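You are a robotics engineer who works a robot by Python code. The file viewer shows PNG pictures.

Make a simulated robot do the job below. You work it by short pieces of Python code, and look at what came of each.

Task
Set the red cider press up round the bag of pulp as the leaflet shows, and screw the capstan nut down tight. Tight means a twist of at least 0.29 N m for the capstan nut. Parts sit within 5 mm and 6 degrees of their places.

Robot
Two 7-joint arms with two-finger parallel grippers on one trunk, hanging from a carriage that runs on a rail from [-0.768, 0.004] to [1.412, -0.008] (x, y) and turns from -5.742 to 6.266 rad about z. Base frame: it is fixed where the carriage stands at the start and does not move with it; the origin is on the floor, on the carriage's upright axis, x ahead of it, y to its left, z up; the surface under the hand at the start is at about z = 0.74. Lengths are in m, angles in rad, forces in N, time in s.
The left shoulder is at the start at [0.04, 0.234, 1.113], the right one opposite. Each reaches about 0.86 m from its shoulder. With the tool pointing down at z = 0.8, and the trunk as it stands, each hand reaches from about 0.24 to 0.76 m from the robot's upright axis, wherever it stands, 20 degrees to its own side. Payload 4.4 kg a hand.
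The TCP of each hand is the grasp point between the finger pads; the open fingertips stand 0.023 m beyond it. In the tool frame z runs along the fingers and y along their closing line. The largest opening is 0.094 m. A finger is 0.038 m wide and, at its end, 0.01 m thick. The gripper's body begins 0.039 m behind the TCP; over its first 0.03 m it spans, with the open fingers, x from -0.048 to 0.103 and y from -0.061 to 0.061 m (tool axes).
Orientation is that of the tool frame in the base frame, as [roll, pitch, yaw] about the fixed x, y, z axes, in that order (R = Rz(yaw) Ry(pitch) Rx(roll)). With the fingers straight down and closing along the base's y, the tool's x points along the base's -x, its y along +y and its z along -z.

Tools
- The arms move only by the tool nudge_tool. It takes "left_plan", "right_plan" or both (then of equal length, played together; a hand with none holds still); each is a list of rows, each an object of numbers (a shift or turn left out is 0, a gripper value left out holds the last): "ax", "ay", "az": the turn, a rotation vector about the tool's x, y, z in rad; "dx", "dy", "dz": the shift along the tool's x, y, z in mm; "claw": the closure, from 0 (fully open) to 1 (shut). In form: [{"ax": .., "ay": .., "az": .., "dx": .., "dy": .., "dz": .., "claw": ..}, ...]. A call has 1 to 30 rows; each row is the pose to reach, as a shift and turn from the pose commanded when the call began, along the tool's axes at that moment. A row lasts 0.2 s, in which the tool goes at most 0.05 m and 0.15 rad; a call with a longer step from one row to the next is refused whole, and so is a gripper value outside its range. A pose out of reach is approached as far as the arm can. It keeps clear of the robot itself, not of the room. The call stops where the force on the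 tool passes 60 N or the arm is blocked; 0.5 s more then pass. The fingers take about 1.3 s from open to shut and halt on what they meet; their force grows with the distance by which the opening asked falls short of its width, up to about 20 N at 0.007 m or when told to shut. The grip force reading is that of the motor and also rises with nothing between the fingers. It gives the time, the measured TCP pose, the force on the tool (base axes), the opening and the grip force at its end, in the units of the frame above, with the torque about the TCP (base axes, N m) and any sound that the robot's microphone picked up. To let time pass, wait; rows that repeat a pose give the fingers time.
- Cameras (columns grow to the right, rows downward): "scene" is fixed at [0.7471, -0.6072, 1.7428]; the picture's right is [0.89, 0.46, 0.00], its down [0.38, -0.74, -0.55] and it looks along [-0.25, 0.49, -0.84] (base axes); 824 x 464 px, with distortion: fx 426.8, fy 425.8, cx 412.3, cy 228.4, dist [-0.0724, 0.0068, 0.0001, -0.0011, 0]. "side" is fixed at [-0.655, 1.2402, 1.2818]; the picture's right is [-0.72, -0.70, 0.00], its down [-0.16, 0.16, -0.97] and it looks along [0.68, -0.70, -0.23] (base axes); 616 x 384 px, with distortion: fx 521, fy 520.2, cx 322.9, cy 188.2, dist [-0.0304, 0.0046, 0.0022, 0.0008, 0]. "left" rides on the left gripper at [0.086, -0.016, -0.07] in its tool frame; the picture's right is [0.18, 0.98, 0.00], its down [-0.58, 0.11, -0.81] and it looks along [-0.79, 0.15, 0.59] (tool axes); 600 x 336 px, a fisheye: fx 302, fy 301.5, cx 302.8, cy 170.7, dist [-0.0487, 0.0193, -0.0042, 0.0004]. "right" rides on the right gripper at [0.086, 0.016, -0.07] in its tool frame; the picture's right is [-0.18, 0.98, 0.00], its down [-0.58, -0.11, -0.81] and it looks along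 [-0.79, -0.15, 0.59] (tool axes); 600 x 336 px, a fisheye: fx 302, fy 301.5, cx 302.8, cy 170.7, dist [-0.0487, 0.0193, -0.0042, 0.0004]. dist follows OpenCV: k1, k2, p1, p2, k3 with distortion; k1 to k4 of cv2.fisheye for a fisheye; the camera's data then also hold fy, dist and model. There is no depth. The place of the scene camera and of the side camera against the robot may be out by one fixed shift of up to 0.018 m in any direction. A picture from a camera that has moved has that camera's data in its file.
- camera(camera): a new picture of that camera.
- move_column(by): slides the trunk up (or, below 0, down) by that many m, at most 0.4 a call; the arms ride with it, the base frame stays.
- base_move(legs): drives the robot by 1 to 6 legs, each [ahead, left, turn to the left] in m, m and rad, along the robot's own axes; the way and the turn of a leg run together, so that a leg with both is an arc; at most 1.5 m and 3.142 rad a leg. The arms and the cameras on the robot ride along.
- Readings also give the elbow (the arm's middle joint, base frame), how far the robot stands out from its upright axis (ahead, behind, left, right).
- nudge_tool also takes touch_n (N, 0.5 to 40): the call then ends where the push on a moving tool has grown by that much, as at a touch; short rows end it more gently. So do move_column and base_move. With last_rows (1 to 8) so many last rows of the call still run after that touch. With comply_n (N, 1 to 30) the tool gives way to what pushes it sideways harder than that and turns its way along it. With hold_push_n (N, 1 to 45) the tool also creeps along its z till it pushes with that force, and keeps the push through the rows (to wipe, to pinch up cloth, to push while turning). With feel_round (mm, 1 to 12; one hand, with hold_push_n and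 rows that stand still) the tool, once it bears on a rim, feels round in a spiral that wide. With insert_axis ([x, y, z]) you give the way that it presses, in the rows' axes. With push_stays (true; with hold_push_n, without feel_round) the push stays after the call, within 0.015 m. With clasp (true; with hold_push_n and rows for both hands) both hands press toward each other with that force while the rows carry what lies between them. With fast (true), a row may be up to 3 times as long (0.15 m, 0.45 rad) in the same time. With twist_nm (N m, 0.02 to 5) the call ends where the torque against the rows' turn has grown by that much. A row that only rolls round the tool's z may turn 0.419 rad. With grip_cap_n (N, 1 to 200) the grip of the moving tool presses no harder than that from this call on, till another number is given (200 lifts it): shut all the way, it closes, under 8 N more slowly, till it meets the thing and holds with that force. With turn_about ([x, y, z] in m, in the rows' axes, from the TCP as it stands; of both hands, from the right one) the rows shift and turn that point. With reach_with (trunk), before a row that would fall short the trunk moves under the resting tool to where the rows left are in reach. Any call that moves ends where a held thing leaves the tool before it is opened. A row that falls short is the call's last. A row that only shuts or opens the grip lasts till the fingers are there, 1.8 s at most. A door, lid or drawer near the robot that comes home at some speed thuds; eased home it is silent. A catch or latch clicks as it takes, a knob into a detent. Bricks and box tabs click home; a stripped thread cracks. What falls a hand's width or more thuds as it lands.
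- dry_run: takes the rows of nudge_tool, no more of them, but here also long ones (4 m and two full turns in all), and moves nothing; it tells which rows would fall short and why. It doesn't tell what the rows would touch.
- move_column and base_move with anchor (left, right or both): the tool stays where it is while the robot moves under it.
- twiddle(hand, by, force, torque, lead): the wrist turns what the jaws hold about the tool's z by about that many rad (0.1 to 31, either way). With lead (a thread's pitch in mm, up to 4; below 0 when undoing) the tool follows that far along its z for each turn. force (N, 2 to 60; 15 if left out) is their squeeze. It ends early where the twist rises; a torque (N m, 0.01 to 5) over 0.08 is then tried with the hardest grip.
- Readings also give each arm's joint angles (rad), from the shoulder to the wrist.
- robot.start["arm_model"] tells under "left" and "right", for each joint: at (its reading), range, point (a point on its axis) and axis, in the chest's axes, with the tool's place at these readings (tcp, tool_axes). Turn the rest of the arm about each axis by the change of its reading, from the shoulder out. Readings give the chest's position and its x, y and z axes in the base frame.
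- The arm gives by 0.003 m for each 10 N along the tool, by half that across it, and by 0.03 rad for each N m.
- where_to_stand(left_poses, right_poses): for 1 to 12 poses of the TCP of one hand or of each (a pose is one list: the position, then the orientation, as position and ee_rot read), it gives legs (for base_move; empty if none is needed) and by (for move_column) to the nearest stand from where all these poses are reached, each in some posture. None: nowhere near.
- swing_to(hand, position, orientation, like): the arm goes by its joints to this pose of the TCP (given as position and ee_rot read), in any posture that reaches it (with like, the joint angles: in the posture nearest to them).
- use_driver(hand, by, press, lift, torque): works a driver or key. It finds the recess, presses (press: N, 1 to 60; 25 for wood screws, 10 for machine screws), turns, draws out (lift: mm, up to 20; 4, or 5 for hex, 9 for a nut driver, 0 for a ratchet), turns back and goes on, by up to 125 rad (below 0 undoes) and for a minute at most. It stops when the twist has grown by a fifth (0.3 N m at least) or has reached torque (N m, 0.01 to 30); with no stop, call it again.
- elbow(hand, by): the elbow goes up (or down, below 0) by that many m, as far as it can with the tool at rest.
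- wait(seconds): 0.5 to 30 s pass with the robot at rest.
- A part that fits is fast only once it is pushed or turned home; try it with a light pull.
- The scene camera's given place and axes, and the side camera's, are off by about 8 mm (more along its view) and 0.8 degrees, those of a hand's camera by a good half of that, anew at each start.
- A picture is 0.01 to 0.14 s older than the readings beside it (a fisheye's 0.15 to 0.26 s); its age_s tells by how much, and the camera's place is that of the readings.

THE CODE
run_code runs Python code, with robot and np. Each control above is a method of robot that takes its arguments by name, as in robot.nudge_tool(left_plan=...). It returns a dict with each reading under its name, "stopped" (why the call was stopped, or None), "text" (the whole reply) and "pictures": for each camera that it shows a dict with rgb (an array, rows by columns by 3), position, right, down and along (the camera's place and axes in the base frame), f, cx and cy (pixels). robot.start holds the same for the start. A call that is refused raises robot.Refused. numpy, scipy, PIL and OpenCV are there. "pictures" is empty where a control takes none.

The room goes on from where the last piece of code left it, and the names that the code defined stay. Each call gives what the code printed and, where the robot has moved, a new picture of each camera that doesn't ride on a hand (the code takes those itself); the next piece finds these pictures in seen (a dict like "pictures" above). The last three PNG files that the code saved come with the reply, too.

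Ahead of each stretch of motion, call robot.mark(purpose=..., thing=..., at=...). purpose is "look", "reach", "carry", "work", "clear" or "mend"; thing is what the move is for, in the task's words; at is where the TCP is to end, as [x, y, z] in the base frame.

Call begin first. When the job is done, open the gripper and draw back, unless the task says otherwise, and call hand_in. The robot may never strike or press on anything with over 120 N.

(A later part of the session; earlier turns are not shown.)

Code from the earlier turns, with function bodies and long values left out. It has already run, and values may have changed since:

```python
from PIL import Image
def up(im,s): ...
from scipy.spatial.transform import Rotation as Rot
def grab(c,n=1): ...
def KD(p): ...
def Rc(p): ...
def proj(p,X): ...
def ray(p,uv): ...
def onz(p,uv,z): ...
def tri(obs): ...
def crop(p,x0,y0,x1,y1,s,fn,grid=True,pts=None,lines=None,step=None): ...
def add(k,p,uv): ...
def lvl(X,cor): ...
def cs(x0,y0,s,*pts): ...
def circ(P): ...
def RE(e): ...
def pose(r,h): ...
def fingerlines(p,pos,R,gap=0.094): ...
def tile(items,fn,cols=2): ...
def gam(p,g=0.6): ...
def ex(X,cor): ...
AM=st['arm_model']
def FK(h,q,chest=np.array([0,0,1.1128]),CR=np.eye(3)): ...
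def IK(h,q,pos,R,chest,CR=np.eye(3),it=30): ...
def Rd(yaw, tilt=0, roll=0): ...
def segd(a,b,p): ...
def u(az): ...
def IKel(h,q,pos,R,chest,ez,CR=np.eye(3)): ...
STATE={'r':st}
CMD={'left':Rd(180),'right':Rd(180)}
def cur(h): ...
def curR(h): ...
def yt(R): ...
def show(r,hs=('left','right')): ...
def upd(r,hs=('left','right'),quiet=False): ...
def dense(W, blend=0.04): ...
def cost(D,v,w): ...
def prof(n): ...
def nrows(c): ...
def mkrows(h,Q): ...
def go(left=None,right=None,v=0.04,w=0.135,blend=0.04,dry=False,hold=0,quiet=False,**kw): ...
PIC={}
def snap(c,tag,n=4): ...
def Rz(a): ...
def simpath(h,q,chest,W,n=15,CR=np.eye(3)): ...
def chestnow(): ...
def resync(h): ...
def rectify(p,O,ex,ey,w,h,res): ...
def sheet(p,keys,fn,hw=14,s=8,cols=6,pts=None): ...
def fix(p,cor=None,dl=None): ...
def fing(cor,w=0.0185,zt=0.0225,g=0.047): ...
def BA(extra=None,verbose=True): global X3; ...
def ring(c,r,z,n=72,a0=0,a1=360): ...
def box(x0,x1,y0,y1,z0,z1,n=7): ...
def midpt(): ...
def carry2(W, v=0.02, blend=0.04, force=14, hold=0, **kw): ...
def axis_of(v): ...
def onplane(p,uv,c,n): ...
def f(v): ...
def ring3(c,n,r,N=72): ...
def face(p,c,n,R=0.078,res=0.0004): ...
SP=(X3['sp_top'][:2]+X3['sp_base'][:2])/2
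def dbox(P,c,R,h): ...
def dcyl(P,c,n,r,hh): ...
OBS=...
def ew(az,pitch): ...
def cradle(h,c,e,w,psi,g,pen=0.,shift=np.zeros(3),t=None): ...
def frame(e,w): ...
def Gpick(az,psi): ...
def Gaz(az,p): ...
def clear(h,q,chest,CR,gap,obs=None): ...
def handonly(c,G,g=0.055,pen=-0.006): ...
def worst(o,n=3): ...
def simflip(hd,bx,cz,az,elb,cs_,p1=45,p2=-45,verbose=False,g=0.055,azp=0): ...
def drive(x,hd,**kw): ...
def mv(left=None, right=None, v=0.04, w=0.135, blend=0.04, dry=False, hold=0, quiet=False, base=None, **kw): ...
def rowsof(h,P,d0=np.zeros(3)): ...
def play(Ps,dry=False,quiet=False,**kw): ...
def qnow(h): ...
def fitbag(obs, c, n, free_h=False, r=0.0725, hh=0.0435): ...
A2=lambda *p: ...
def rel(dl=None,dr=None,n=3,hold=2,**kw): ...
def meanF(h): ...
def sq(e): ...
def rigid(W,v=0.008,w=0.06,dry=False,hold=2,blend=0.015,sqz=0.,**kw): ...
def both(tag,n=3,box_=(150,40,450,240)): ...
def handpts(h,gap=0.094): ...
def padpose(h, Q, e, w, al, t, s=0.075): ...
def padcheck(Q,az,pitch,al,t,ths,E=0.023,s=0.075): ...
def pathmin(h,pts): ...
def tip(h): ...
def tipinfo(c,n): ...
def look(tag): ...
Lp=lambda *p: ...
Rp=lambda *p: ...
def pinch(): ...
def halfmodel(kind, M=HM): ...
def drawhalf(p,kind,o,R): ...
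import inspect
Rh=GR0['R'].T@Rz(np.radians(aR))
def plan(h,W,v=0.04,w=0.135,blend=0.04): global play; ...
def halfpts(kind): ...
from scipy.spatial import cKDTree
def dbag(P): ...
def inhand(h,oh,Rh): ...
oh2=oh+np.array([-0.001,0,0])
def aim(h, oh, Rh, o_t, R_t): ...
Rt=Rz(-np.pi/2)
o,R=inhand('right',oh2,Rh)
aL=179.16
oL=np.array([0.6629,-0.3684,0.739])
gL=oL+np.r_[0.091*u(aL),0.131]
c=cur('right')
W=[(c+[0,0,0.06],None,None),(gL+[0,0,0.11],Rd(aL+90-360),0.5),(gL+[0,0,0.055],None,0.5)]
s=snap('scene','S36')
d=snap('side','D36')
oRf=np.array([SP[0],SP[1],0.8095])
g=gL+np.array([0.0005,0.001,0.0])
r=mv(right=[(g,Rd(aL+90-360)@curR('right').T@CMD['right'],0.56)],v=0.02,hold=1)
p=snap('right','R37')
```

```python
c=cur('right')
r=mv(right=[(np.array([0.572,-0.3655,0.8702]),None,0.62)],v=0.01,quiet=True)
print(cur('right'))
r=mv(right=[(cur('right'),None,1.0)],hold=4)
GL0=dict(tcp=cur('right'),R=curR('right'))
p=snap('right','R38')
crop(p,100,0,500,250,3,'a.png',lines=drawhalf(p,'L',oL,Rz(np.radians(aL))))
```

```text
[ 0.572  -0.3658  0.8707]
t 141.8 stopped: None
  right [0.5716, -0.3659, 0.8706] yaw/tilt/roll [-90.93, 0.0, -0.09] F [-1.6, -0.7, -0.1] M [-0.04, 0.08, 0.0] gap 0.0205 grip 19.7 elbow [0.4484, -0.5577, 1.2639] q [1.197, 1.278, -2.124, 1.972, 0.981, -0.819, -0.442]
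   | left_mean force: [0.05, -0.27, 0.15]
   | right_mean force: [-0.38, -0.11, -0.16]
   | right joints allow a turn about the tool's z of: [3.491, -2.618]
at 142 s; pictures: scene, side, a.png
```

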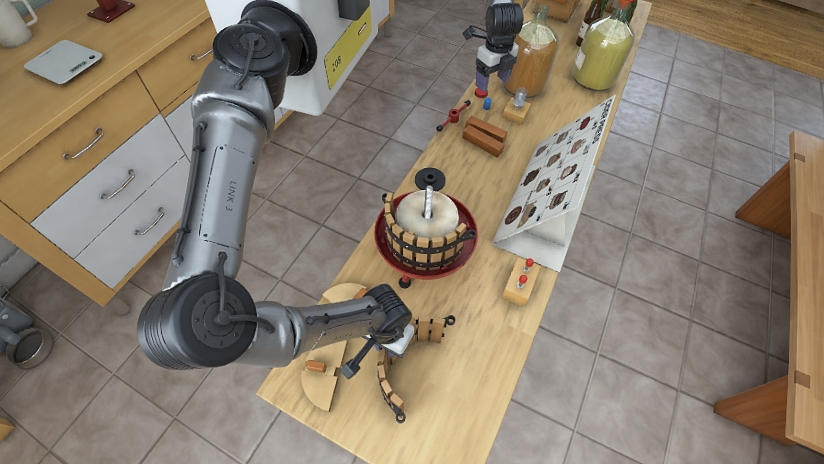

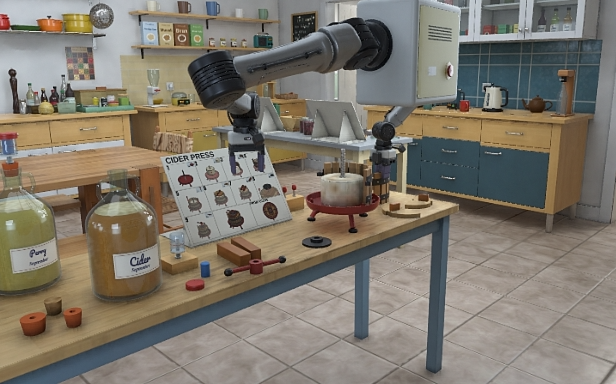

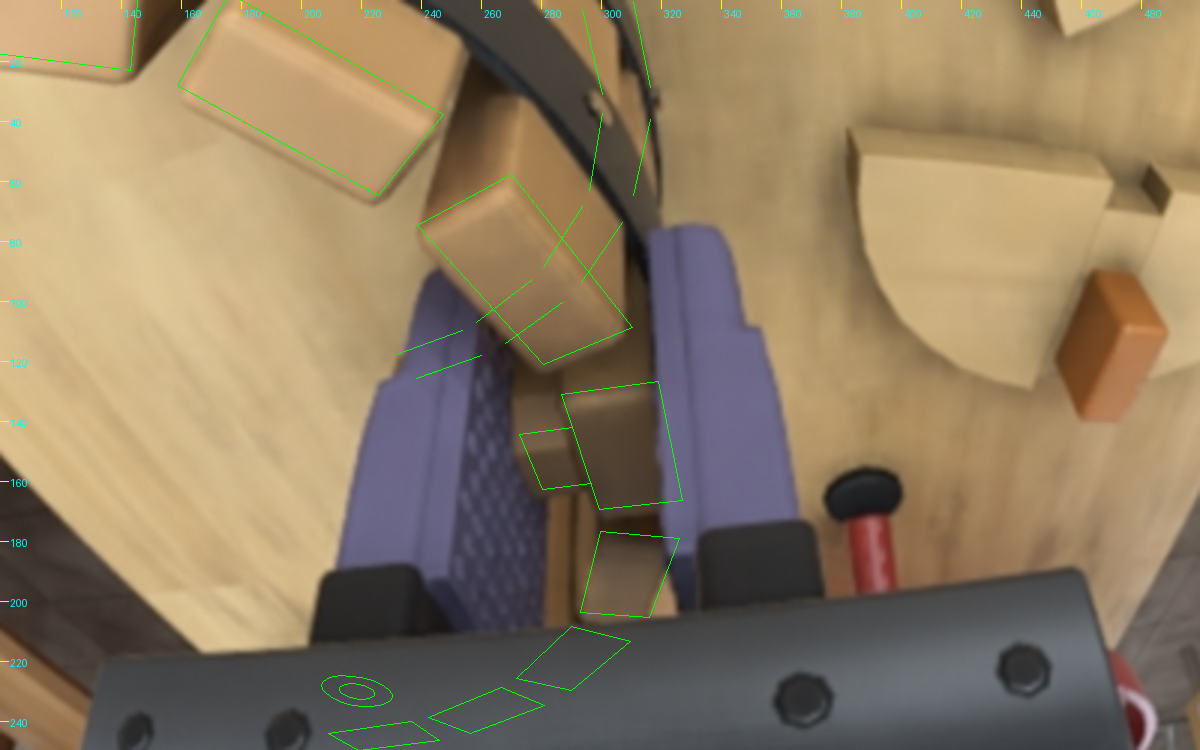

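```python
ohL=GL0['R'].T@(oL+[0.0003,0.0007,0]-GL0['tcp']); RhL=GL0['R'].T@Rz(np.radians(aL))
RtL=Rz(np.pi/2)
HRw=oRf+halfpts('R')@Rt.T; trR=cKDTree(HRw)
c=cur('right')
P,Rcmd=aim('right',ohL,RhL,np.array([SP[0],SP[1]+0.010,0.86]),RtL); print(P)
W=[(c+[0,0,0.12],None,None),(np.array([0.56,-0.30,1.12]),Rd(-115),None),(np.array([0.525,-0.16,1.16]),Rd(-155),None),(np.array([P[0],P[1],1.155]),Rcmd,None),(P,Rcmd,None)]
ch,CR=chestnow(); q=qnow('right')
def dsp(P): 
    r_=np.linalg.norm(P[:,:2]-SP[:2],axis=1)-0.008; z=P[:,2]-1.002
    return np.where((r_>0)&(z>0),np.hypot(r_,z),np.maximum(r_,z))
for Pp,R,cl in plan('right',W,v=0.035,w=0.11,blend=0.05):
    Hp=Pp+(ohL+halfpts('L')@RhL.T)@R.T
    q,e=IK('right',q,Pp,R,ch,CR)
    print(Pp.round(3),'zmin %.3f'%Hp[:,2].min(),'R %.3f'%trR.query(Hp)[0].min(),'bag %.3f'%dbag(Hp).min(),'sp %.3f'%dsp(Hp).min(),'leaf %.3f'%OBS['leaflet'](Hp).min(),worst(clear('right',q,ch,CR,0.02),2),q.round(2))
mv(right=W,v=0.035,w=0.11,blend=0.05,dry=True);
```

```text
[0.51150469 0.03985035 0.9916    ]
[ 0.572 -0.366  0.882] zmin 0.751 R 0.133 bag 0.160 sp 0.227 leaf 0.281 [('rH-table', 0.12), ('rH-rim', 0.162)] [ 1.22  1.3  -2.12  2.01  0.99 -0.85 -0.46]
[ 0.572 -0.366  0.908] zmin 0.776 R 0.133 bag 0.160 sp 0.227 leaf 0.283 [('rH-table', 0.146), ('rH-rim', 0.168)] [ 1.27  1.35 -2.11  2.07  1.02 -0.91 -0.49]
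[ 0.572 -0.366  0.942] zmin 0.810 R 0.133 bag 0.160 sp 0.227 leaf 0.288 [('rH-table', 0.179), ('rH-rim', 0.182)] [ 1.33  1.41 -2.08  2.14  1.07 -0.99 -0.53]
[ 0.571 -0.363  0.975] zmin 0.844 R 0.133 bag 0.163 sp 0.227 leaf 0.291 [('rH-rim', 0.198), ('rH-table', 0.213)] [ 1.39  1.47 -2.05  2.21  1.12 -1.07 -0.54]
[ 0.57  -0.355  1.008] zmin 0.876 R 0.133 bag 0.159 sp 0.226 leaf 0.293 [('rH-rim', 0.213), ('rH-floor', 0.231)] [ 1.45  1.5  -2.    2.27  1.18 -1.16 -0.49]
[ 0.567 -0.341  1.039] zmin 0.907 R 0.126 bag 0.153 sp 0.220 leaf 0.293 [('rH-rim', 0.228), ('rH-spindle', 0.24)] [ 1.49  1.51 -1.96  2.34  1.23 -1.25 -0.37]
[ 0.565 -0.326  1.069] zmin 0.937 R 0.118 bag 0.150 sp 0.212 leaf 0.293 [('rH-spindle', 0.238), ('rH-rim', 0.244)] [ 1.54  1.5  -1.91  2.39  1.29 -1.33 -0.23]
[ 0.561 -0.309  1.096] zmin 0.965 R 0.112 bag 0.150 sp 0.202 leaf 0.294 [('rH-spindle', 0.231), ('rH-rim', 0.262)] [ 1.59  1.48 -1.87  2.44  1.36 -1.39 -0.07]
[ 0.557 -0.29   1.115] zmin 0.983 R 0.107 bag 0.148 sp 0.189 leaf 0.293 [('rH-spindle', 0.219), ('rH-rim', 0.273)] [ 1.62  1.44 -1.84  2.48  1.4  -1.44  0.11]
[ 0.553 -0.27   1.127] zmin 0.995 R 0.100 bag 0.144 sp 0.175 leaf 0.288 [('rH-spindle', 0.206), ('rA-spindle', 0.273)] [ 1.65  1.38 -1.83  2.51  1.44 -1.46  0.29]
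[ 0.547 -0.249  1.134] zmin 1.003 R 0.092 bag 0.137 sp 0.158 leaf 0.283 [('rH-spindle', 0.193), ('rA-spindle', 0.266)] [ 1.89  1.29 -2.07  2.51  1.47 -1.39  0.48]
[ 0.542 -0.228  1.141] zmin 1.009 R 0.086 bag 0.131 sp 0.140 leaf 0.277 [('rH-spindle', 0.18), ('rA-spindle', 0.258)] [ 2.31  1.03 -2.57  2.51  1.53 -1.09  0.68]
[ 0.537 -0.207  1.147] zmin 1.015 R 0.084 bag 0.128 sp 0.123 leaf 0.272 [('rH-spindle', 0.169), ('rA-spindle', 0.252)] [ 2.33  0.91 -2.57  2.51  1.57 -1.02  0.86]
[ 0.531 -0.184  1.152] zmin 1.021 R 0.085 bag 0.125 sp 0.103 leaf 0.266 [('rH-spindle', 0.159), ('rA-spindle', 0.246)] [ 2.35  0.77 -2.57  2.51  1.61 -0.92  1.04]
[ 0.527 -0.156  1.157] zmin 1.025 R 0.089 bag 0.125 sp 0.078 leaf 0.257 [('rH-spindle', 0.148), ('rA-spindle', 0.239)] [ 2.37  0.6  -2.57  2.51  1.65 -0.81  1.23]
[ 0.523 -0.123  1.159] zmin 1.027 R 0.091 bag 0.127 sp 0.050 leaf 0.244 [('rH-spindle', 0.138), ('rA-spindle', 0.233)] [ 2.41  0.41 -2.57  2.51  1.7  -0.67  1.42]
[ 0.52  -0.089  1.158] zmin 1.026 R 0.090 bag 0.127 sp 0.027 leaf 0.229 [('rH-spindle', 0.134), ('rA-spindle', 0.228)] [ 2.43  0.26 -2.54  2.51  1.74 -0.57  1.59]
[ 0.518 -0.055  1.157] zmin 1.026 R 0.089 bag 0.126 sp 0.024 leaf 0.216 [('rH-spindle', 0.133), ('rA-spindle', 0.226)] [ 2.41  0.18 -2.46  2.47  1.79 -0.57  1.7 ]
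[ 0.516 -0.021  1.157] zmin 1.025 R 0.088 bag 0.125 sp 0.032 leaf 0.207 [('rH-spindle', 0.133), ('rA-spindle', 0.228)] [ 2.39  0.1  -2.39  2.4   1.86 -0.57  1.78]
[0.513 0.012 1.152] zmin 1.021 R 0.085 bag 0.121 sp 0.058 leaf 0.198 [('rH-spindle', 0.137), ('rA-spindle', 0.23)] [ 2.36  0.02 -2.34  2.33  1.92 -0.58  1.86]
[0.512 0.036 1.13 ] zmin 0.998 R 0.064 bag 0.099 sp 0.078 leaf 0.185 [('rH-spindle', 0.127), ('rA-spindle', 0.216)] [ 2.32 -0.08 -2.35  2.27  1.9  -0.54  1.96]
[0.512 0.04  1.096] zmin 0.965 R 0.036 bag 0.067 sp 0.080 leaf 0.168 [('rH-spindle', 0.104), ('rA-spindle', 0.186)] [ 2.27 -0.17 -2.42  2.25  1.81 -0.45  2.07]
[0.512 0.04  1.063] zmin 0.931 R 0.021 bag 0.034 sp 0.080 leaf 0.152 [('rH-spindle', 0.084), ('rA-spindle', 0.156)] [ 2.23 -0.26 -2.5   2.22  1.68 -0.35  2.19]
[0.512 0.04  1.029] zmin 0.897 R 0.010 bag 0.013 sp 0.080 leaf 0.136 [('rH-spindle', 0.074), ('rA-spindle', 0.128)] [ 2.15 -0.32 -2.57  2.18  1.5  -0.32  2.36]
[0.512 0.04  1.003] zmin 0.872 R 0.010 bag 0.013 sp 0.080 leaf 0.124 [('rH-spindle', 0.054), ('rA-spindle', 0.107)] [ 2.04 -0.28 -2.56  2.15  1.38 -0.4   2.43]
[0.512 0.04  0.992] zmin 0.860 R 0.010 bag 0.013 sp 0.080 leaf 0.118 [('rH-spindle', 0.045), ('rA-spindle', 0.099)] [ 1.99 -0.27 -2.57  2.13  1.34 -0.43  2.45]
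26 rows: right hand would fall short: row 11, 12, 13, 14, 15, 16, 17, 18, 19 (row 11: joint 4 at its end (1 is at the shoulder); short by 0.012 m and 0.052 rad; another posture of the arm reaches the last pose; with reach_with the robot looks for a place from which the rows are in reach)
at 142 s; pictures: scene, side
```

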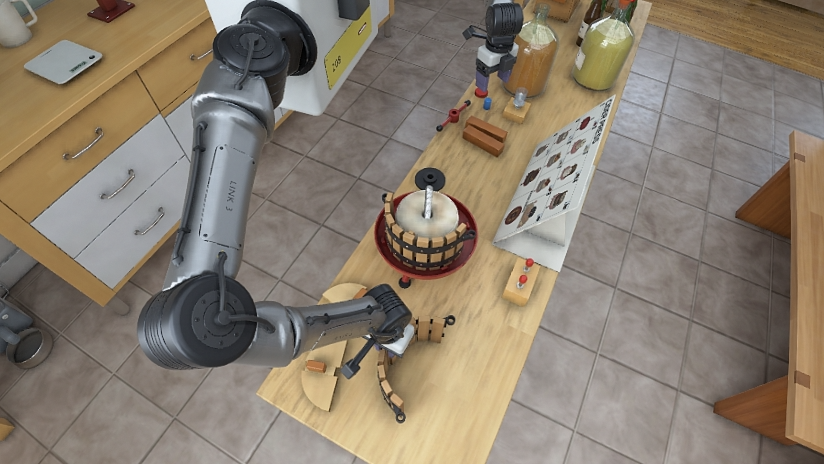

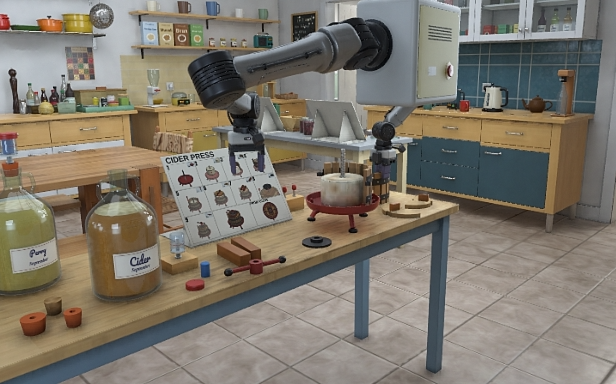

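```python
W=[(c+[0,0,0.10],None,None),(np.array([0.615,-0.30,1.10]),Rd(-115),None),(np.array([0.595,-0.15,1.16]),Rd(-150),None),(np.array([P[0]+0.002,P[1]+0.002,1.155]),Rcmd,None),(P,Rcmd,None)]
q=qnow('right')
for Pp,R,cl in plan('right',W,v=0.035,w=0.11,blend=0.05):
    Hp=Pp+(ohL+halfpts('L')@RhL.T)@R.T
    q,e=IK('right',q,Pp,R,ch,CR)
    print(Pp.round(3),'zmin %.3f'%Hp[:,2].min(),'R %.3f'%trR.query(Hp)[0].min(),'bag %.3f'%dbag(Hp).min(),'sp %.3f'%dsp(Hp).min(),'leaf %.3f'%OBS['leaflet'](Hp).min(),worst(clear('right',q,ch,CR,0.02),2),q.round(2))
mv(right=W,v=0.035,w=0.11,blend=0.05,dry=True);
print(AM['right']['range'])
```

```text
[ 0.572 -0.366  0.882] zmin 0.751 R 0.133 bag 0.160 sp 0.227 leaf 0.281 [('rH-table', 0.12), ('rH-rim', 0.162)] [ 1.22  1.3  -2.12  2.01  0.99 -0.85 -0.46]
[ 0.572 -0.366  0.908] zmin 0.776 R 0.133 bag 0.160 sp 0.227 leaf 0.283 [('rH-table', 0.146), ('rH-rim', 0.168)] [ 1.27  1.35 -2.11  2.07  1.02 -0.91 -0.49]
[ 0.572 -0.365  0.942] zmin 0.810 R 0.134 bag 0.160 sp 0.227 leaf 0.287 [('rH-table', 0.18), ('rH-rim', 0.181)] [ 1.33  1.41 -2.08  2.14  1.07 -0.99 -0.52]
[ 0.576 -0.359  0.975] zmin 0.843 R 0.137 bag 0.164 sp 0.230 leaf 0.288 [('rH-rim', 0.195), ('rH-floor', 0.211)] [ 1.39  1.45 -2.04  2.2   1.13 -1.08 -0.5 ]
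[ 0.584 -0.348  1.006] zmin 0.874 R 0.137 bag 0.163 sp 0.230 leaf 0.285 [('rH-rim', 0.208), ('rH-floor', 0.226)] [ 1.45  1.45 -2.    2.24  1.19 -1.16 -0.43]
[ 0.593 -0.333  1.035] zmin 0.903 R 0.135 bag 0.162 sp 0.229 leaf 0.280 [('rH-rim', 0.223), ('rH-spindle', 0.235)] [ 1.5   1.43 -1.95  2.27  1.26 -1.24 -0.32]
[ 0.603 -0.318  1.064] zmin 0.932 R 0.133 bag 0.163 sp 0.227 leaf 0.277 [('rH-spindle', 0.23), ('rH-rim', 0.241)] [ 1.55  1.41 -1.9   2.28  1.33 -1.31 -0.2 ]
[ 0.609 -0.299  1.089] zmin 0.957 R 0.127 bag 0.163 sp 0.220 leaf 0.272 [('rH-spindle', 0.225), ('rH-rim', 0.256)] [ 1.59  1.36 -1.86  2.3   1.39 -1.36 -0.05]
[ 0.611 -0.276  1.107] zmin 0.975 R 0.119 bag 0.159 sp 0.206 leaf 0.265 [('rH-spindle', 0.218), ('rH-rim', 0.266)] [ 1.62  1.31 -1.83  2.32  1.43 -1.4   0.13]
[ 0.608 -0.251  1.12 ] zmin 0.988 R 0.107 bag 0.149 sp 0.188 leaf 0.255 [('rH-spindle', 0.204), ('rA-spindle', 0.268)] [ 1.63  1.24 -1.81  2.34  1.46 -1.43  0.32]
[ 0.605 -0.225  1.13 ] zmin 0.998 R 0.096 bag 0.140 sp 0.167 leaf 0.243 [('rH-spindle', 0.189), ('rA-spindle', 0.26)] [ 1.65  1.17 -1.79  2.36  1.48 -1.44  0.51]
[ 0.601 -0.199  1.141] zmin 1.009 R 0.089 bag 0.134 sp 0.145 leaf 0.231 [('rH-spindle', 0.179), ('rA-spindle', 0.255)] [ 1.66  1.1  -1.77  2.37  1.51 -1.46  0.7 ]
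[ 0.597 -0.171  1.15 ] zmin 1.018 R 0.086 bag 0.130 sp 0.122 leaf 0.220 [('rH-spindle', 0.169), ('rA-spindle', 0.251)] [ 1.67  1.01 -1.75  2.38  1.54 -1.47  0.89]
[ 0.589 -0.141  1.157] zmin 1.025 R 0.089 bag 0.127 sp 0.093 leaf 0.208 [('rH-spindle', 0.155), ('rA-spindle', 0.245)] [ 1.68  0.92 -1.73  2.38  1.56 -1.47  1.1 ]
[ 0.577 -0.109  1.159] zmin 1.027 R 0.091 bag 0.127 sp 0.062 leaf 0.197 [('rH-spindle', 0.143), ('rA-spindle', 0.238)] [ 1.67  0.81 -1.72  2.38  1.57 -1.47  1.3 ]
[ 0.564 -0.078  1.158] zmin 1.026 R 0.090 bag 0.126 sp 0.033 leaf 0.190 [('rH-spindle', 0.136), ('rA-spindle', 0.231)] [ 1.67  0.7  -1.71  2.38  1.57 -1.46  1.49]
[ 0.551 -0.046  1.157] zmin 1.026 R 0.090 bag 0.126 sp 0.024 leaf 0.185 [('rH-spindle', 0.134), ('rA-spindle', 0.229)] [ 1.66  0.59 -1.71  2.36  1.57 -1.46  1.66]
[ 0.538 -0.015  1.156] zmin 1.025 R 0.089 bag 0.125 sp 0.031 leaf 0.185 [('rH-spindle', 0.134), ('rA-spindle', 0.23)] [ 1.66  0.49 -1.7   2.34  1.57 -1.46  1.83]
[0.525 0.016 1.153] zmin 1.021 R 0.085 bag 0.121 sp 0.059 leaf 0.187 [('rH-spindle', 0.138), ('rA-spindle', 0.231)] [ 1.64  0.38 -1.69  2.3   1.56 -1.46  1.98]
[0.515 0.038 1.13 ] zmin 0.998 R 0.065 bag 0.099 sp 0.076 leaf 0.182 [('rH-spindle', 0.128), ('rA-spindle', 0.217)] [ 1.6   0.3  -1.73  2.26  1.51 -1.44  2.09]
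[0.513 0.041 1.097] zmin 0.965 R 0.037 bag 0.067 sp 0.079 leaf 0.167 [('rH-spindle', 0.105), ('rA-spindle', 0.187)] [ 1.55  0.28 -1.79  2.24  1.42 -1.41  2.11]
[0.512 0.041 1.063] zmin 0.931 R 0.022 bag 0.034 sp 0.080 leaf 0.151 [('rH-spindle', 0.085), ('rA-spindle', 0.157)] [ 1.49  0.28 -1.85  2.22  1.34 -1.39  2.11]
[0.512 0.04  1.029] zmin 0.897 R 0.011 bag 0.013 sp 0.080 leaf 0.136 [('rH-spindle', 0.075), ('rA-spindle', 0.128)] [ 1.44  0.27 -1.9   2.18  1.26 -1.35  2.1 ]
[0.512 0.04  1.003] zmin 0.872 R 0.010 bag 0.013 sp 0.080 leaf 0.124 [('rH-spindle', 0.054), ('rA-spindle', 0.107)] [ 1.4   0.26 -1.94  2.15  1.2  -1.33  2.1 ]
[0.512 0.04  0.992] zmin 0.860 R 0.010 bag 0.013 sp 0.080 leaf 0.118 [('rH-spindle', 0.045), ('rA-spindle', 0.099)] [ 1.38  0.26 -1.95  2.13  1.18 -1.32  2.09]
25 rows: every row is in reach
[[-1.15192, 2.96706], [-0.40143, 2.56563], [-2.56563, 2.56563], [0.03491, 2.51327], [-2.86234, 2.86234], [-2.00713, 2.00713], [-3.00197, 3.00197]]
at 142 s; pictures: scene, side
```

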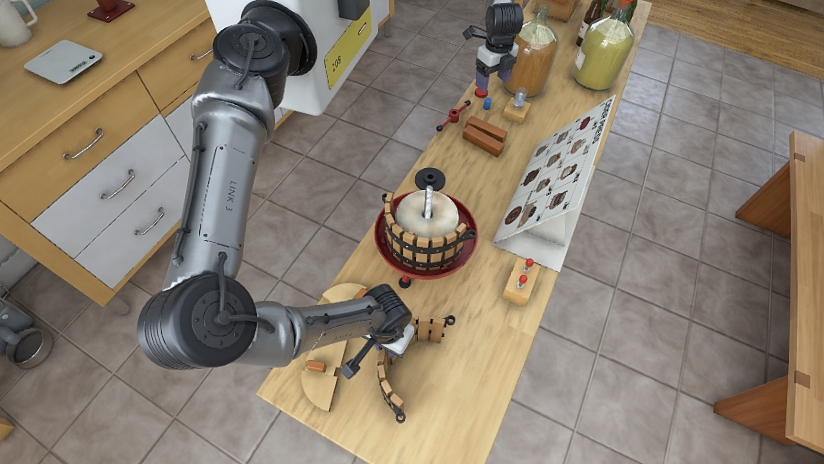

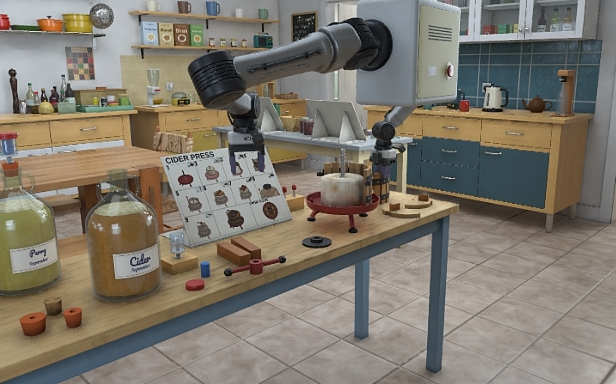

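```python
robot.mark(purpose="carry",thing="second basket half",at=[0.5115,0.030,0.941])
W=[(c+[0,0,0.10],None,None),(np.array([0.615,-0.30,1.10]),Rd(-115),None),(np.array([0.595,-0.15,1.165]),Rd(-150),None),(np.array([P[0]+0.002,P[1]+0.002,1.16]),Rcmd,None),(np.r_[P[:2],1.035],Rcmd,None)]
r=mv(right=W,v=0.032,w=0.11,blend=0.05,hold=2)
o,R=inhand('right',ohL,RhL); print(o,Rot.from_matrix(R@RtL.T).as_rotvec(degrees=True))
p=snap('right','R39'); s=snap('scene','S39'); d=snap('side','D39')
crop(p,0,0,600,336,2,'a.png',lines=drawhalf(p,'L',o,R)+drawhalf(p,'R',oRf,Rt))
crop(s,350,140,510,290,7,'b.png',lines=drawhalf(s,'L',o,R))
crop(d,280,110,420,250,7,'c.png',lines=drawhalf(d,'L',o,R))
```

```text
t 147.3 stopped: None
  right [0.5187, 0.0386, 1.0367] yaw/tilt/roll [179.91, -0.29, 0.21] F [0.2, -0.5, -4.3] M [0.13, 0.0, 0.03] gap 0.0201 grip 19.6 elbow [0.6495, -0.2531, 1.2754] q [1.454, 0.288, -1.883, 2.182, 1.278, -1.351, 2.093]
   | left_mean force: [-0.19, 0.3, 0.01]
   | right_mean force: [-0.03, 0.32, -5.68]
   | right joints allow a turn about the tool's z of: [1.222, -5.236]
[ 0.51757924 -0.05233186  0.90462994] [ 0.29754437  0.28601212 -0.00359297]
at 147 s; pictures: scene, side, a.png, b.png, c.png
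```

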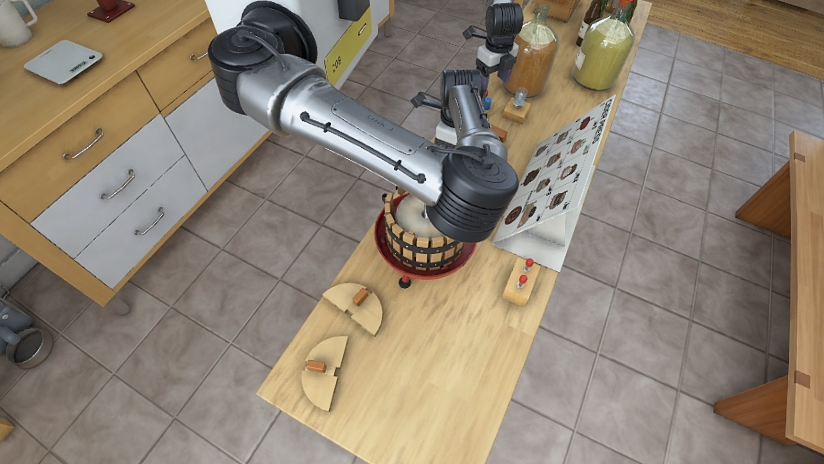

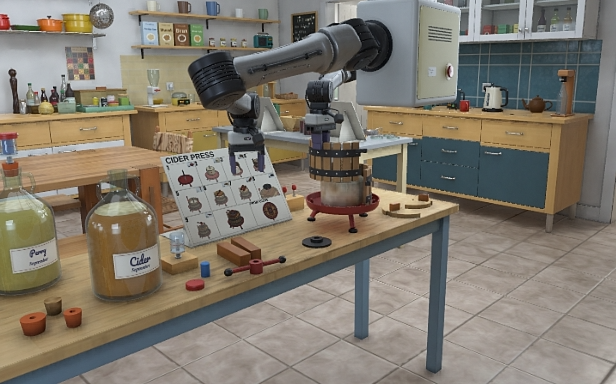

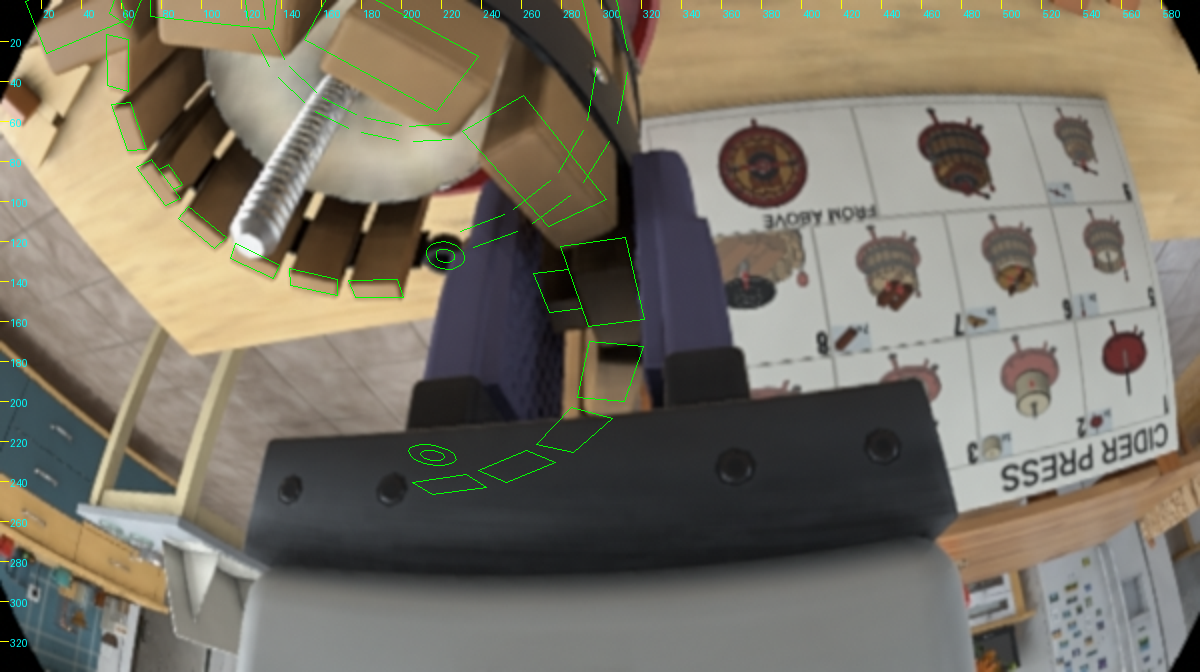

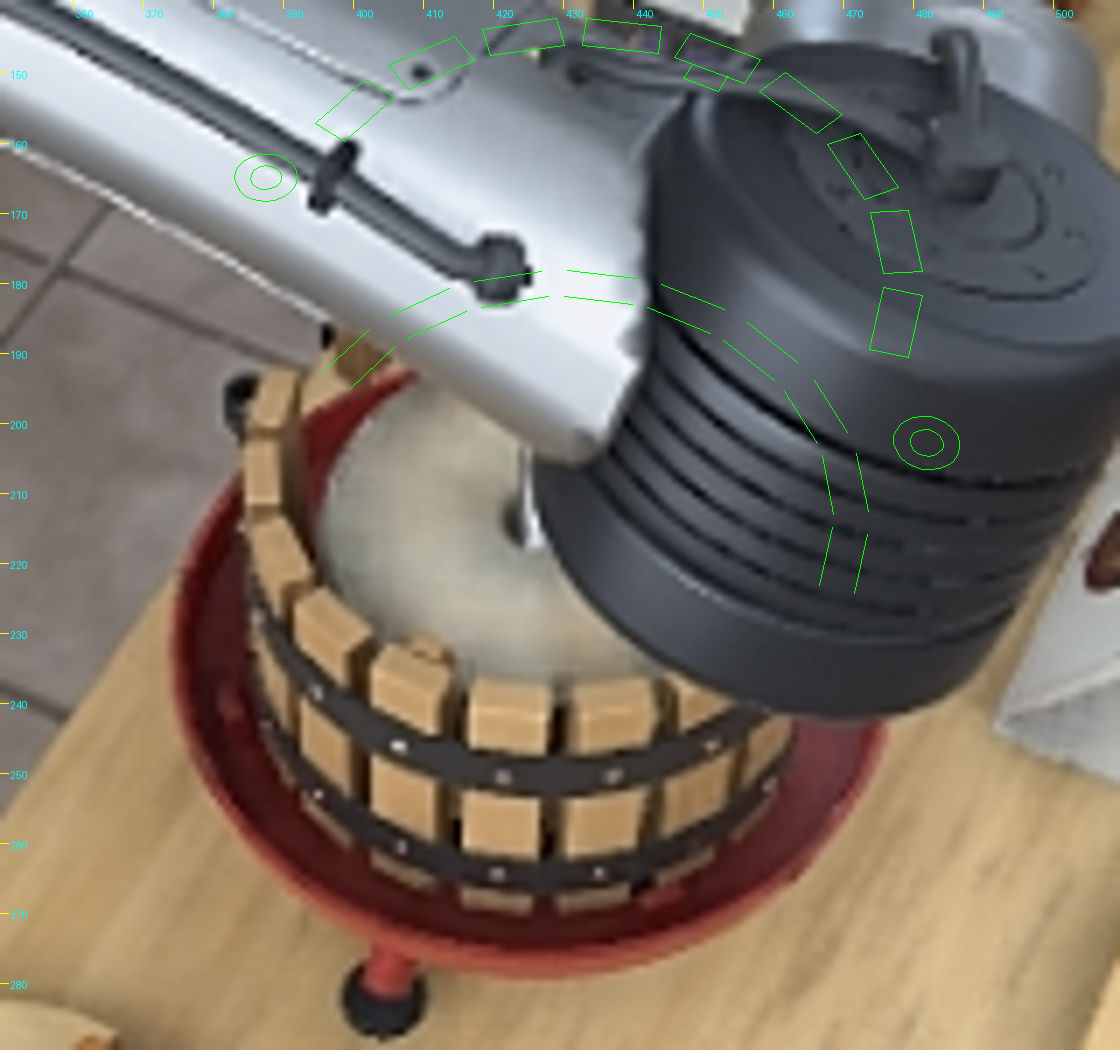

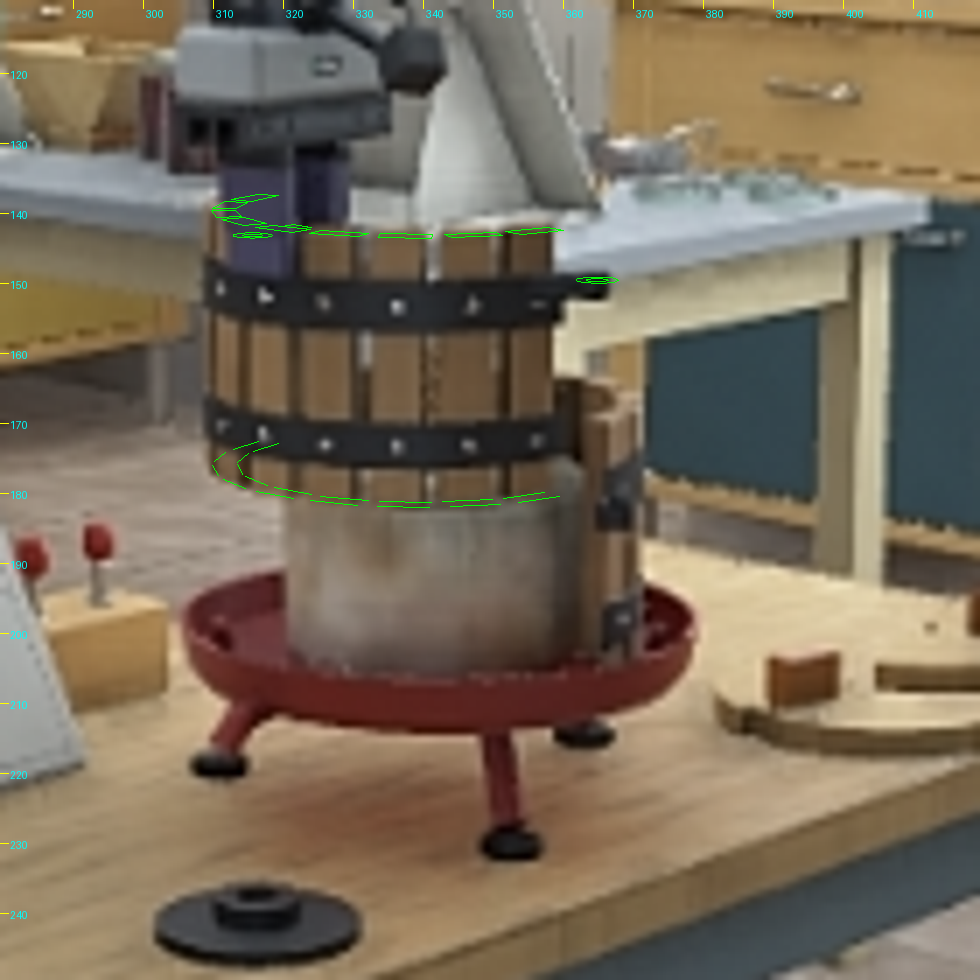

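```python
for t in ('R27','R28','R29','R30','R31','R32','R33','R34','R36','R37','R38','R39'):
    q=PIC[t]; print(t,(q['R'].T@(np.array(q['position'])-q['tcp'])*1000).round(1), (q['R'].T@np.array(q['along'])).round(4),(q['R'].T@np.array(q['right'])).round(4))
r=robot.camera(camera='right'); print(r['text'][:1500]); print([k for k in r])
```

```text
R27 [ 86.9  15.9 -71.4] [-0.7908 -0.1522  0.5929] [-1.884e-01  9.821e-01  9.000e-04]
R28 [ 90.3  15.8 -69.9] [-0.7934 -0.1485  0.5902] [-1.835e-01  9.830e-01  6.000e-04]
R29 [ 87.   15.3 -70.3] [-0.7931 -0.1476  0.5909] [-1.823e-01  9.833e-01  6.000e-04]
R30 [ 86.5  16.3 -69.1] [-0.793  -0.1493  0.5907] [-1.853e-01  9.826e-01 -3.000e-04]
R31 [ 86.7  15.4 -69.5] [-0.7925 -0.1506  0.5909] [-1.863e-01  9.825e-01  5.000e-04]
R32 [ 85.   15.2 -69.1] [-0.7919 -0.1492  0.5922] [-0.1839  0.983   0.0017]
R33 [ 85.3  15.2 -70.3] [-0.7928 -0.1492  0.591 ] [-1.845e-01  9.828e-01  6.000e-04]
R34 [ 85.4  15.2 -70.1] [-0.7933 -0.15    0.59  ] [-0.1847  0.9828  0.0014]
R36 [ 86.1  15.8 -70.9] [-0.793  -0.148   0.5909] [-1.829e-01  9.831e-01  8.000e-04]
R37 [ 87.4  14.7 -70.5] [-0.7926 -0.1481  0.5915] [-0.185   0.9827 -0.0016]
R38 [ 87.9  13.5 -68.1] [-0.7937 -0.1459  0.5905] [-1.806e-01  9.837e-01  2.000e-04]
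R39 [ 83.8  15.4 -70. ] [-0.7911 -0.1493  0.5931] [-0.1836  0.983   0.0024]
taken
['stopped', 'text', 'taken', 'pictures']
at 147 s; pictures: none, as the robot has not moved
```

```python
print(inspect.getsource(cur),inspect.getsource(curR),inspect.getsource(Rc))
st=robot.start
CAMT={}
for h in ('left','right'):
    R0_=Rot.from_euler('xyz',st[h+'_ee_rot']).as_matrix(); q=st['pictures'][h]
    CAMT[h]=(R0_.T@(np.array(q['position'])-np.array(st[h+'_position'])), Rc(q)@R0_)
    print(h,CAMT[h])
for h in ('left','right'):
    X=[(q['R'].T@(np.array(q['position'])-q['tcp'])) for q in PIC.values() if q['name']==h and 'tcp' in q]
    print(h,len(X),np.median(X,0),np.std(X,0))
    X=[(Rc(q)@q['R']) for q in PIC.values() if q['name']==h and 'tcp' in q]; print(np.median(X,0))
```

```text
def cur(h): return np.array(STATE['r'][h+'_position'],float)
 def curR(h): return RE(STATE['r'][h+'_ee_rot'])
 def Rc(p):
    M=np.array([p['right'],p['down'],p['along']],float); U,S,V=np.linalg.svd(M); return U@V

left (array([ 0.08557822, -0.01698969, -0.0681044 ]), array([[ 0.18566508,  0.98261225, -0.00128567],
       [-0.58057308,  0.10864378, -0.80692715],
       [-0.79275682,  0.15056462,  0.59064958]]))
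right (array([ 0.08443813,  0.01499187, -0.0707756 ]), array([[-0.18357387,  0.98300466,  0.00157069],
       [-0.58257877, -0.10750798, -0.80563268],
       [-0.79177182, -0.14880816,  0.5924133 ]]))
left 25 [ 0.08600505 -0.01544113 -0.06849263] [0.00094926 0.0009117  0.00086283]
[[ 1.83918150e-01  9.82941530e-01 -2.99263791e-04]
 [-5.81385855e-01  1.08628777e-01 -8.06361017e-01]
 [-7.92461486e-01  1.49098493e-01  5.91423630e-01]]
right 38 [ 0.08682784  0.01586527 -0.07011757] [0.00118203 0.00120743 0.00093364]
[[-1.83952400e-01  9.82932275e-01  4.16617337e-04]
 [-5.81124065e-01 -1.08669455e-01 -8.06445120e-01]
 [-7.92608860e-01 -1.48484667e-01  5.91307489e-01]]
at 147 s; pictures: none, as the robot has not moved
```

```python
def tocam(p,o,R): f=fix(p); return Rc(f)@(o-f['position']), Rc(f)@R
def fromcam(p,oc,Rcm): f=fix(p); return f['position']+Rc(f).T@oc, Rc(f).T@Rcm
def tcpfrom(p):
    h=p['name']; sg=1 if h=='right' else -1
    M=np.array([[-sg*0.18395,0.98293,0.0],[-0.58125,-sg*0.10865,-0.8064],[-0.79255,-sg*0.1488,0.59135]]); U,S_,V=np.linalg.svd(M); M=U@V
    R=Rc(p).T@M
    return np.array(p['position'])-R@np.array([0.086,sg*0.016,-0.0697]),R
def settle(p):
    # mean of the two pose readings becomes the current pose
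    h=p['name']; t,R=tcpfrom(p); t=(t+p['tcp'])/2; R=Rot.from_matrix([R,p['R']]).mean().as_matrix()
    STATE['r'][h+'_position']=list(t); STATE['r'][h+'_ee_rot']=list(Rot.from_matrix(R).as_euler('xyz')); return t
ocL,RcL=tocam(PIC['R38'],oL+[0.0003,0.0007,0],Rz(np.radians(aL)))
o,R=fromcam(p,ocL,RcL); print(o,Rot.from_matrix(R@RtL.T).as_rotvec(degrees=True))
crop(p,0,0,340,230,3.5,'a.png',lines=drawhalf(p,'L',o,R)+drawhalf(p,'R',oRf,Rt))
crop(d,280,110,420,250,7,'c.png',lines=drawhalf(d,'L',o,R))
l=snap('left','L39')
crop(l,0,0,600,336,2,'b.png',lines=drawhalf(l,'L',o,R))
print(tcpfrom(p)[0],cur('right'))
```

```text
[ 0.52069579 -0.05097068  0.90637132] [ 0.20932976  0.49369565 -0.18106834]
[0.52074914 0.03793005 1.03681893] [0.5187 0.0386 1.0367]
at 147 s; pictures: a.png, c.png, b.png
```

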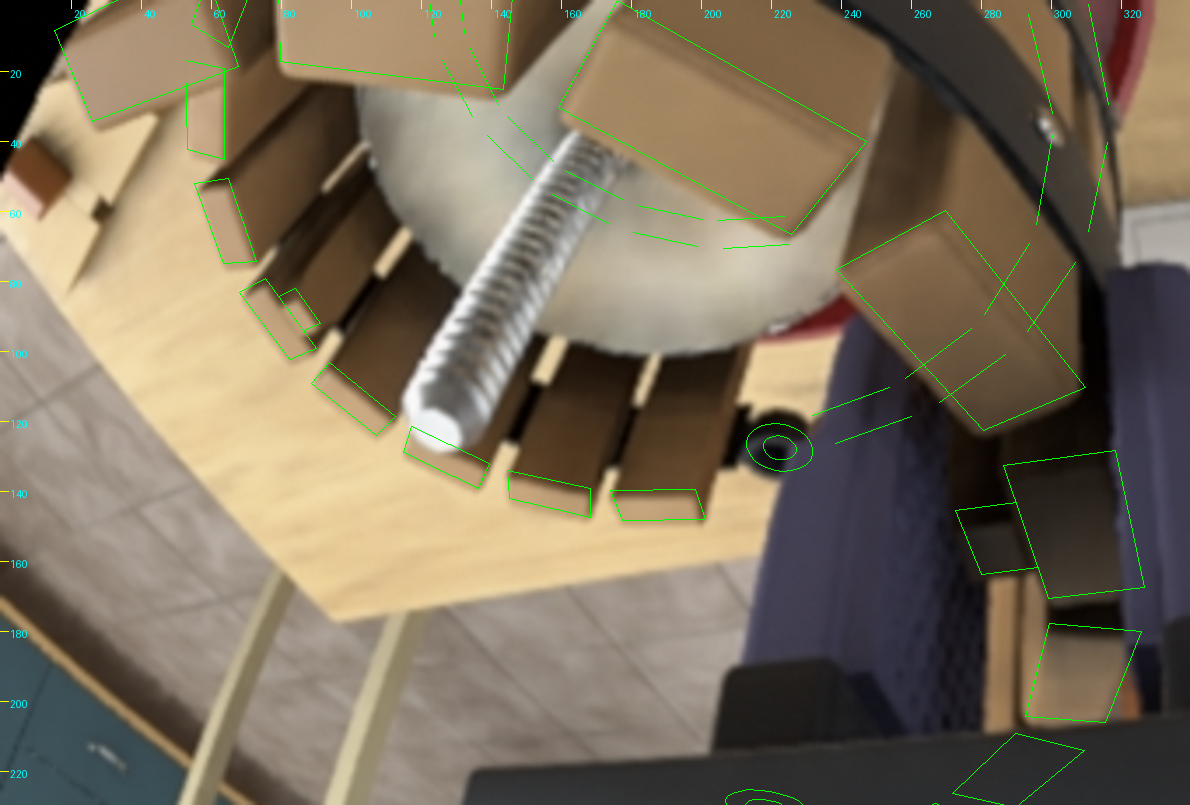

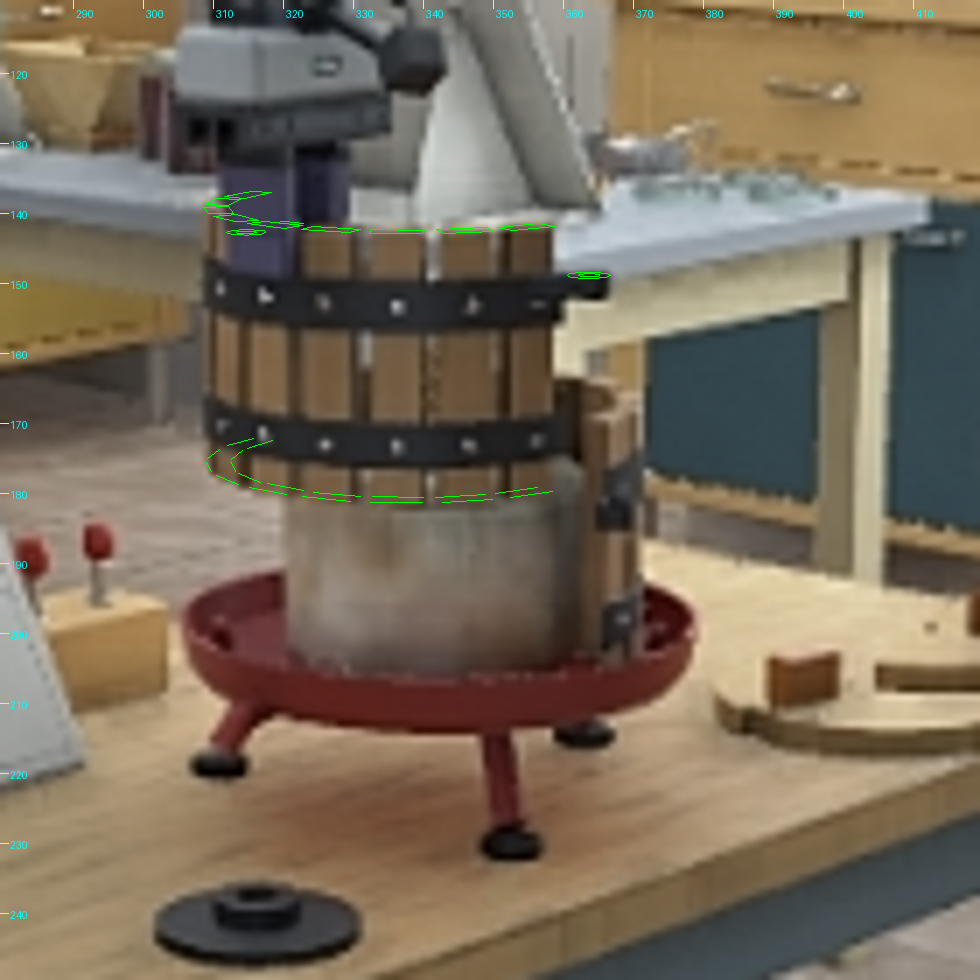

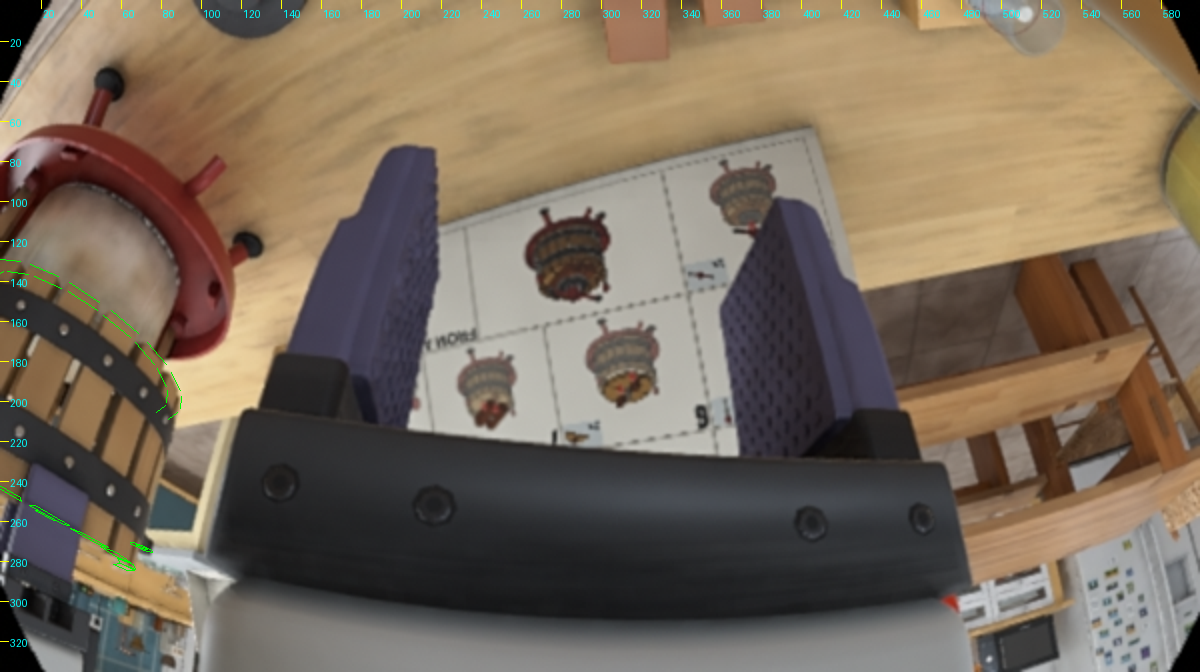

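```python
def aimcam(p,oc,Rcm,o_t,R_t):
    h=p['name']; o,R=fromcam(p,oc,Rcm); t,Rt_=tcpfrom(p); dR=R_t@R.T
    t_new=o_t+dR@(t-o)
    return cur(h)+(t_new-t), dR@CMD[h]
Pt,Rcmd=aimcam(p,ocL,RcL,np.array([SP[0],SP[1]+0.0015,0.829]),RtL); c=cur('right'); print(Pt)
r=mv(right=[(np.r_[Pt[0],Pt[1]+0.003,c[2]-0.012],Rcmd,None),(Pt,Rcmd,None)],v=0.012,blend=0.01,hold=2,touch_n=4)
p=snap('right','R40'); d=snap('side','D40'); l=snap('left','L40')
o,R=fromcam(p,ocL,RcL); print(o,Rot.from_matrix(R@RtL.T).as_rotvec(degrees=True)); print(tcpfrom(p)[0],cur('right'))
crop(p,0,0,340,230,3.5,'a.png',lines=drawhalf(p,'L',o,R)+drawhalf(p,'R',oRf,Rt))
crop(d,280,110,420,250,7,'c.png',lines=drawhalf(d,'L',o,R))
crop(l,0,30,160,260,4.5,'b.png',lines=drawhalf(l,'L',o,R))
```

```text
[0.50764768 0.02977843 0.95899742]
t 151.2 stopped: None
  right [0.5073, 0.0325, 0.9587] yaw/tilt/roll [-179.97, 0.06, -0.15] F [0.6, -0.5, -5.1] M [0.14, 0.0, -0.01] gap 0.0201 grip 20.5 elbow [0.6377, -0.2479, 1.2278] q [1.33, 0.269, -2.007, 2.107, 1.098, -1.286, 2.107]
   | left_mean force: [-0.13, -0.17, -0.25]
   | right_mean force: [0.35, 0.39, -5.57]
   | right joints allow a turn about the tool's z of: [1.396, -5.411]
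[ 0.51013197 -0.0570745   0.82880783] [-0.03725603 -0.09114727 -0.07558111]
[0.50869203 0.03238661 0.95886382] [0.5073 0.0325 0.9587]
at 151 s; pictures: scene, side, a.png, c.png, b.png
```

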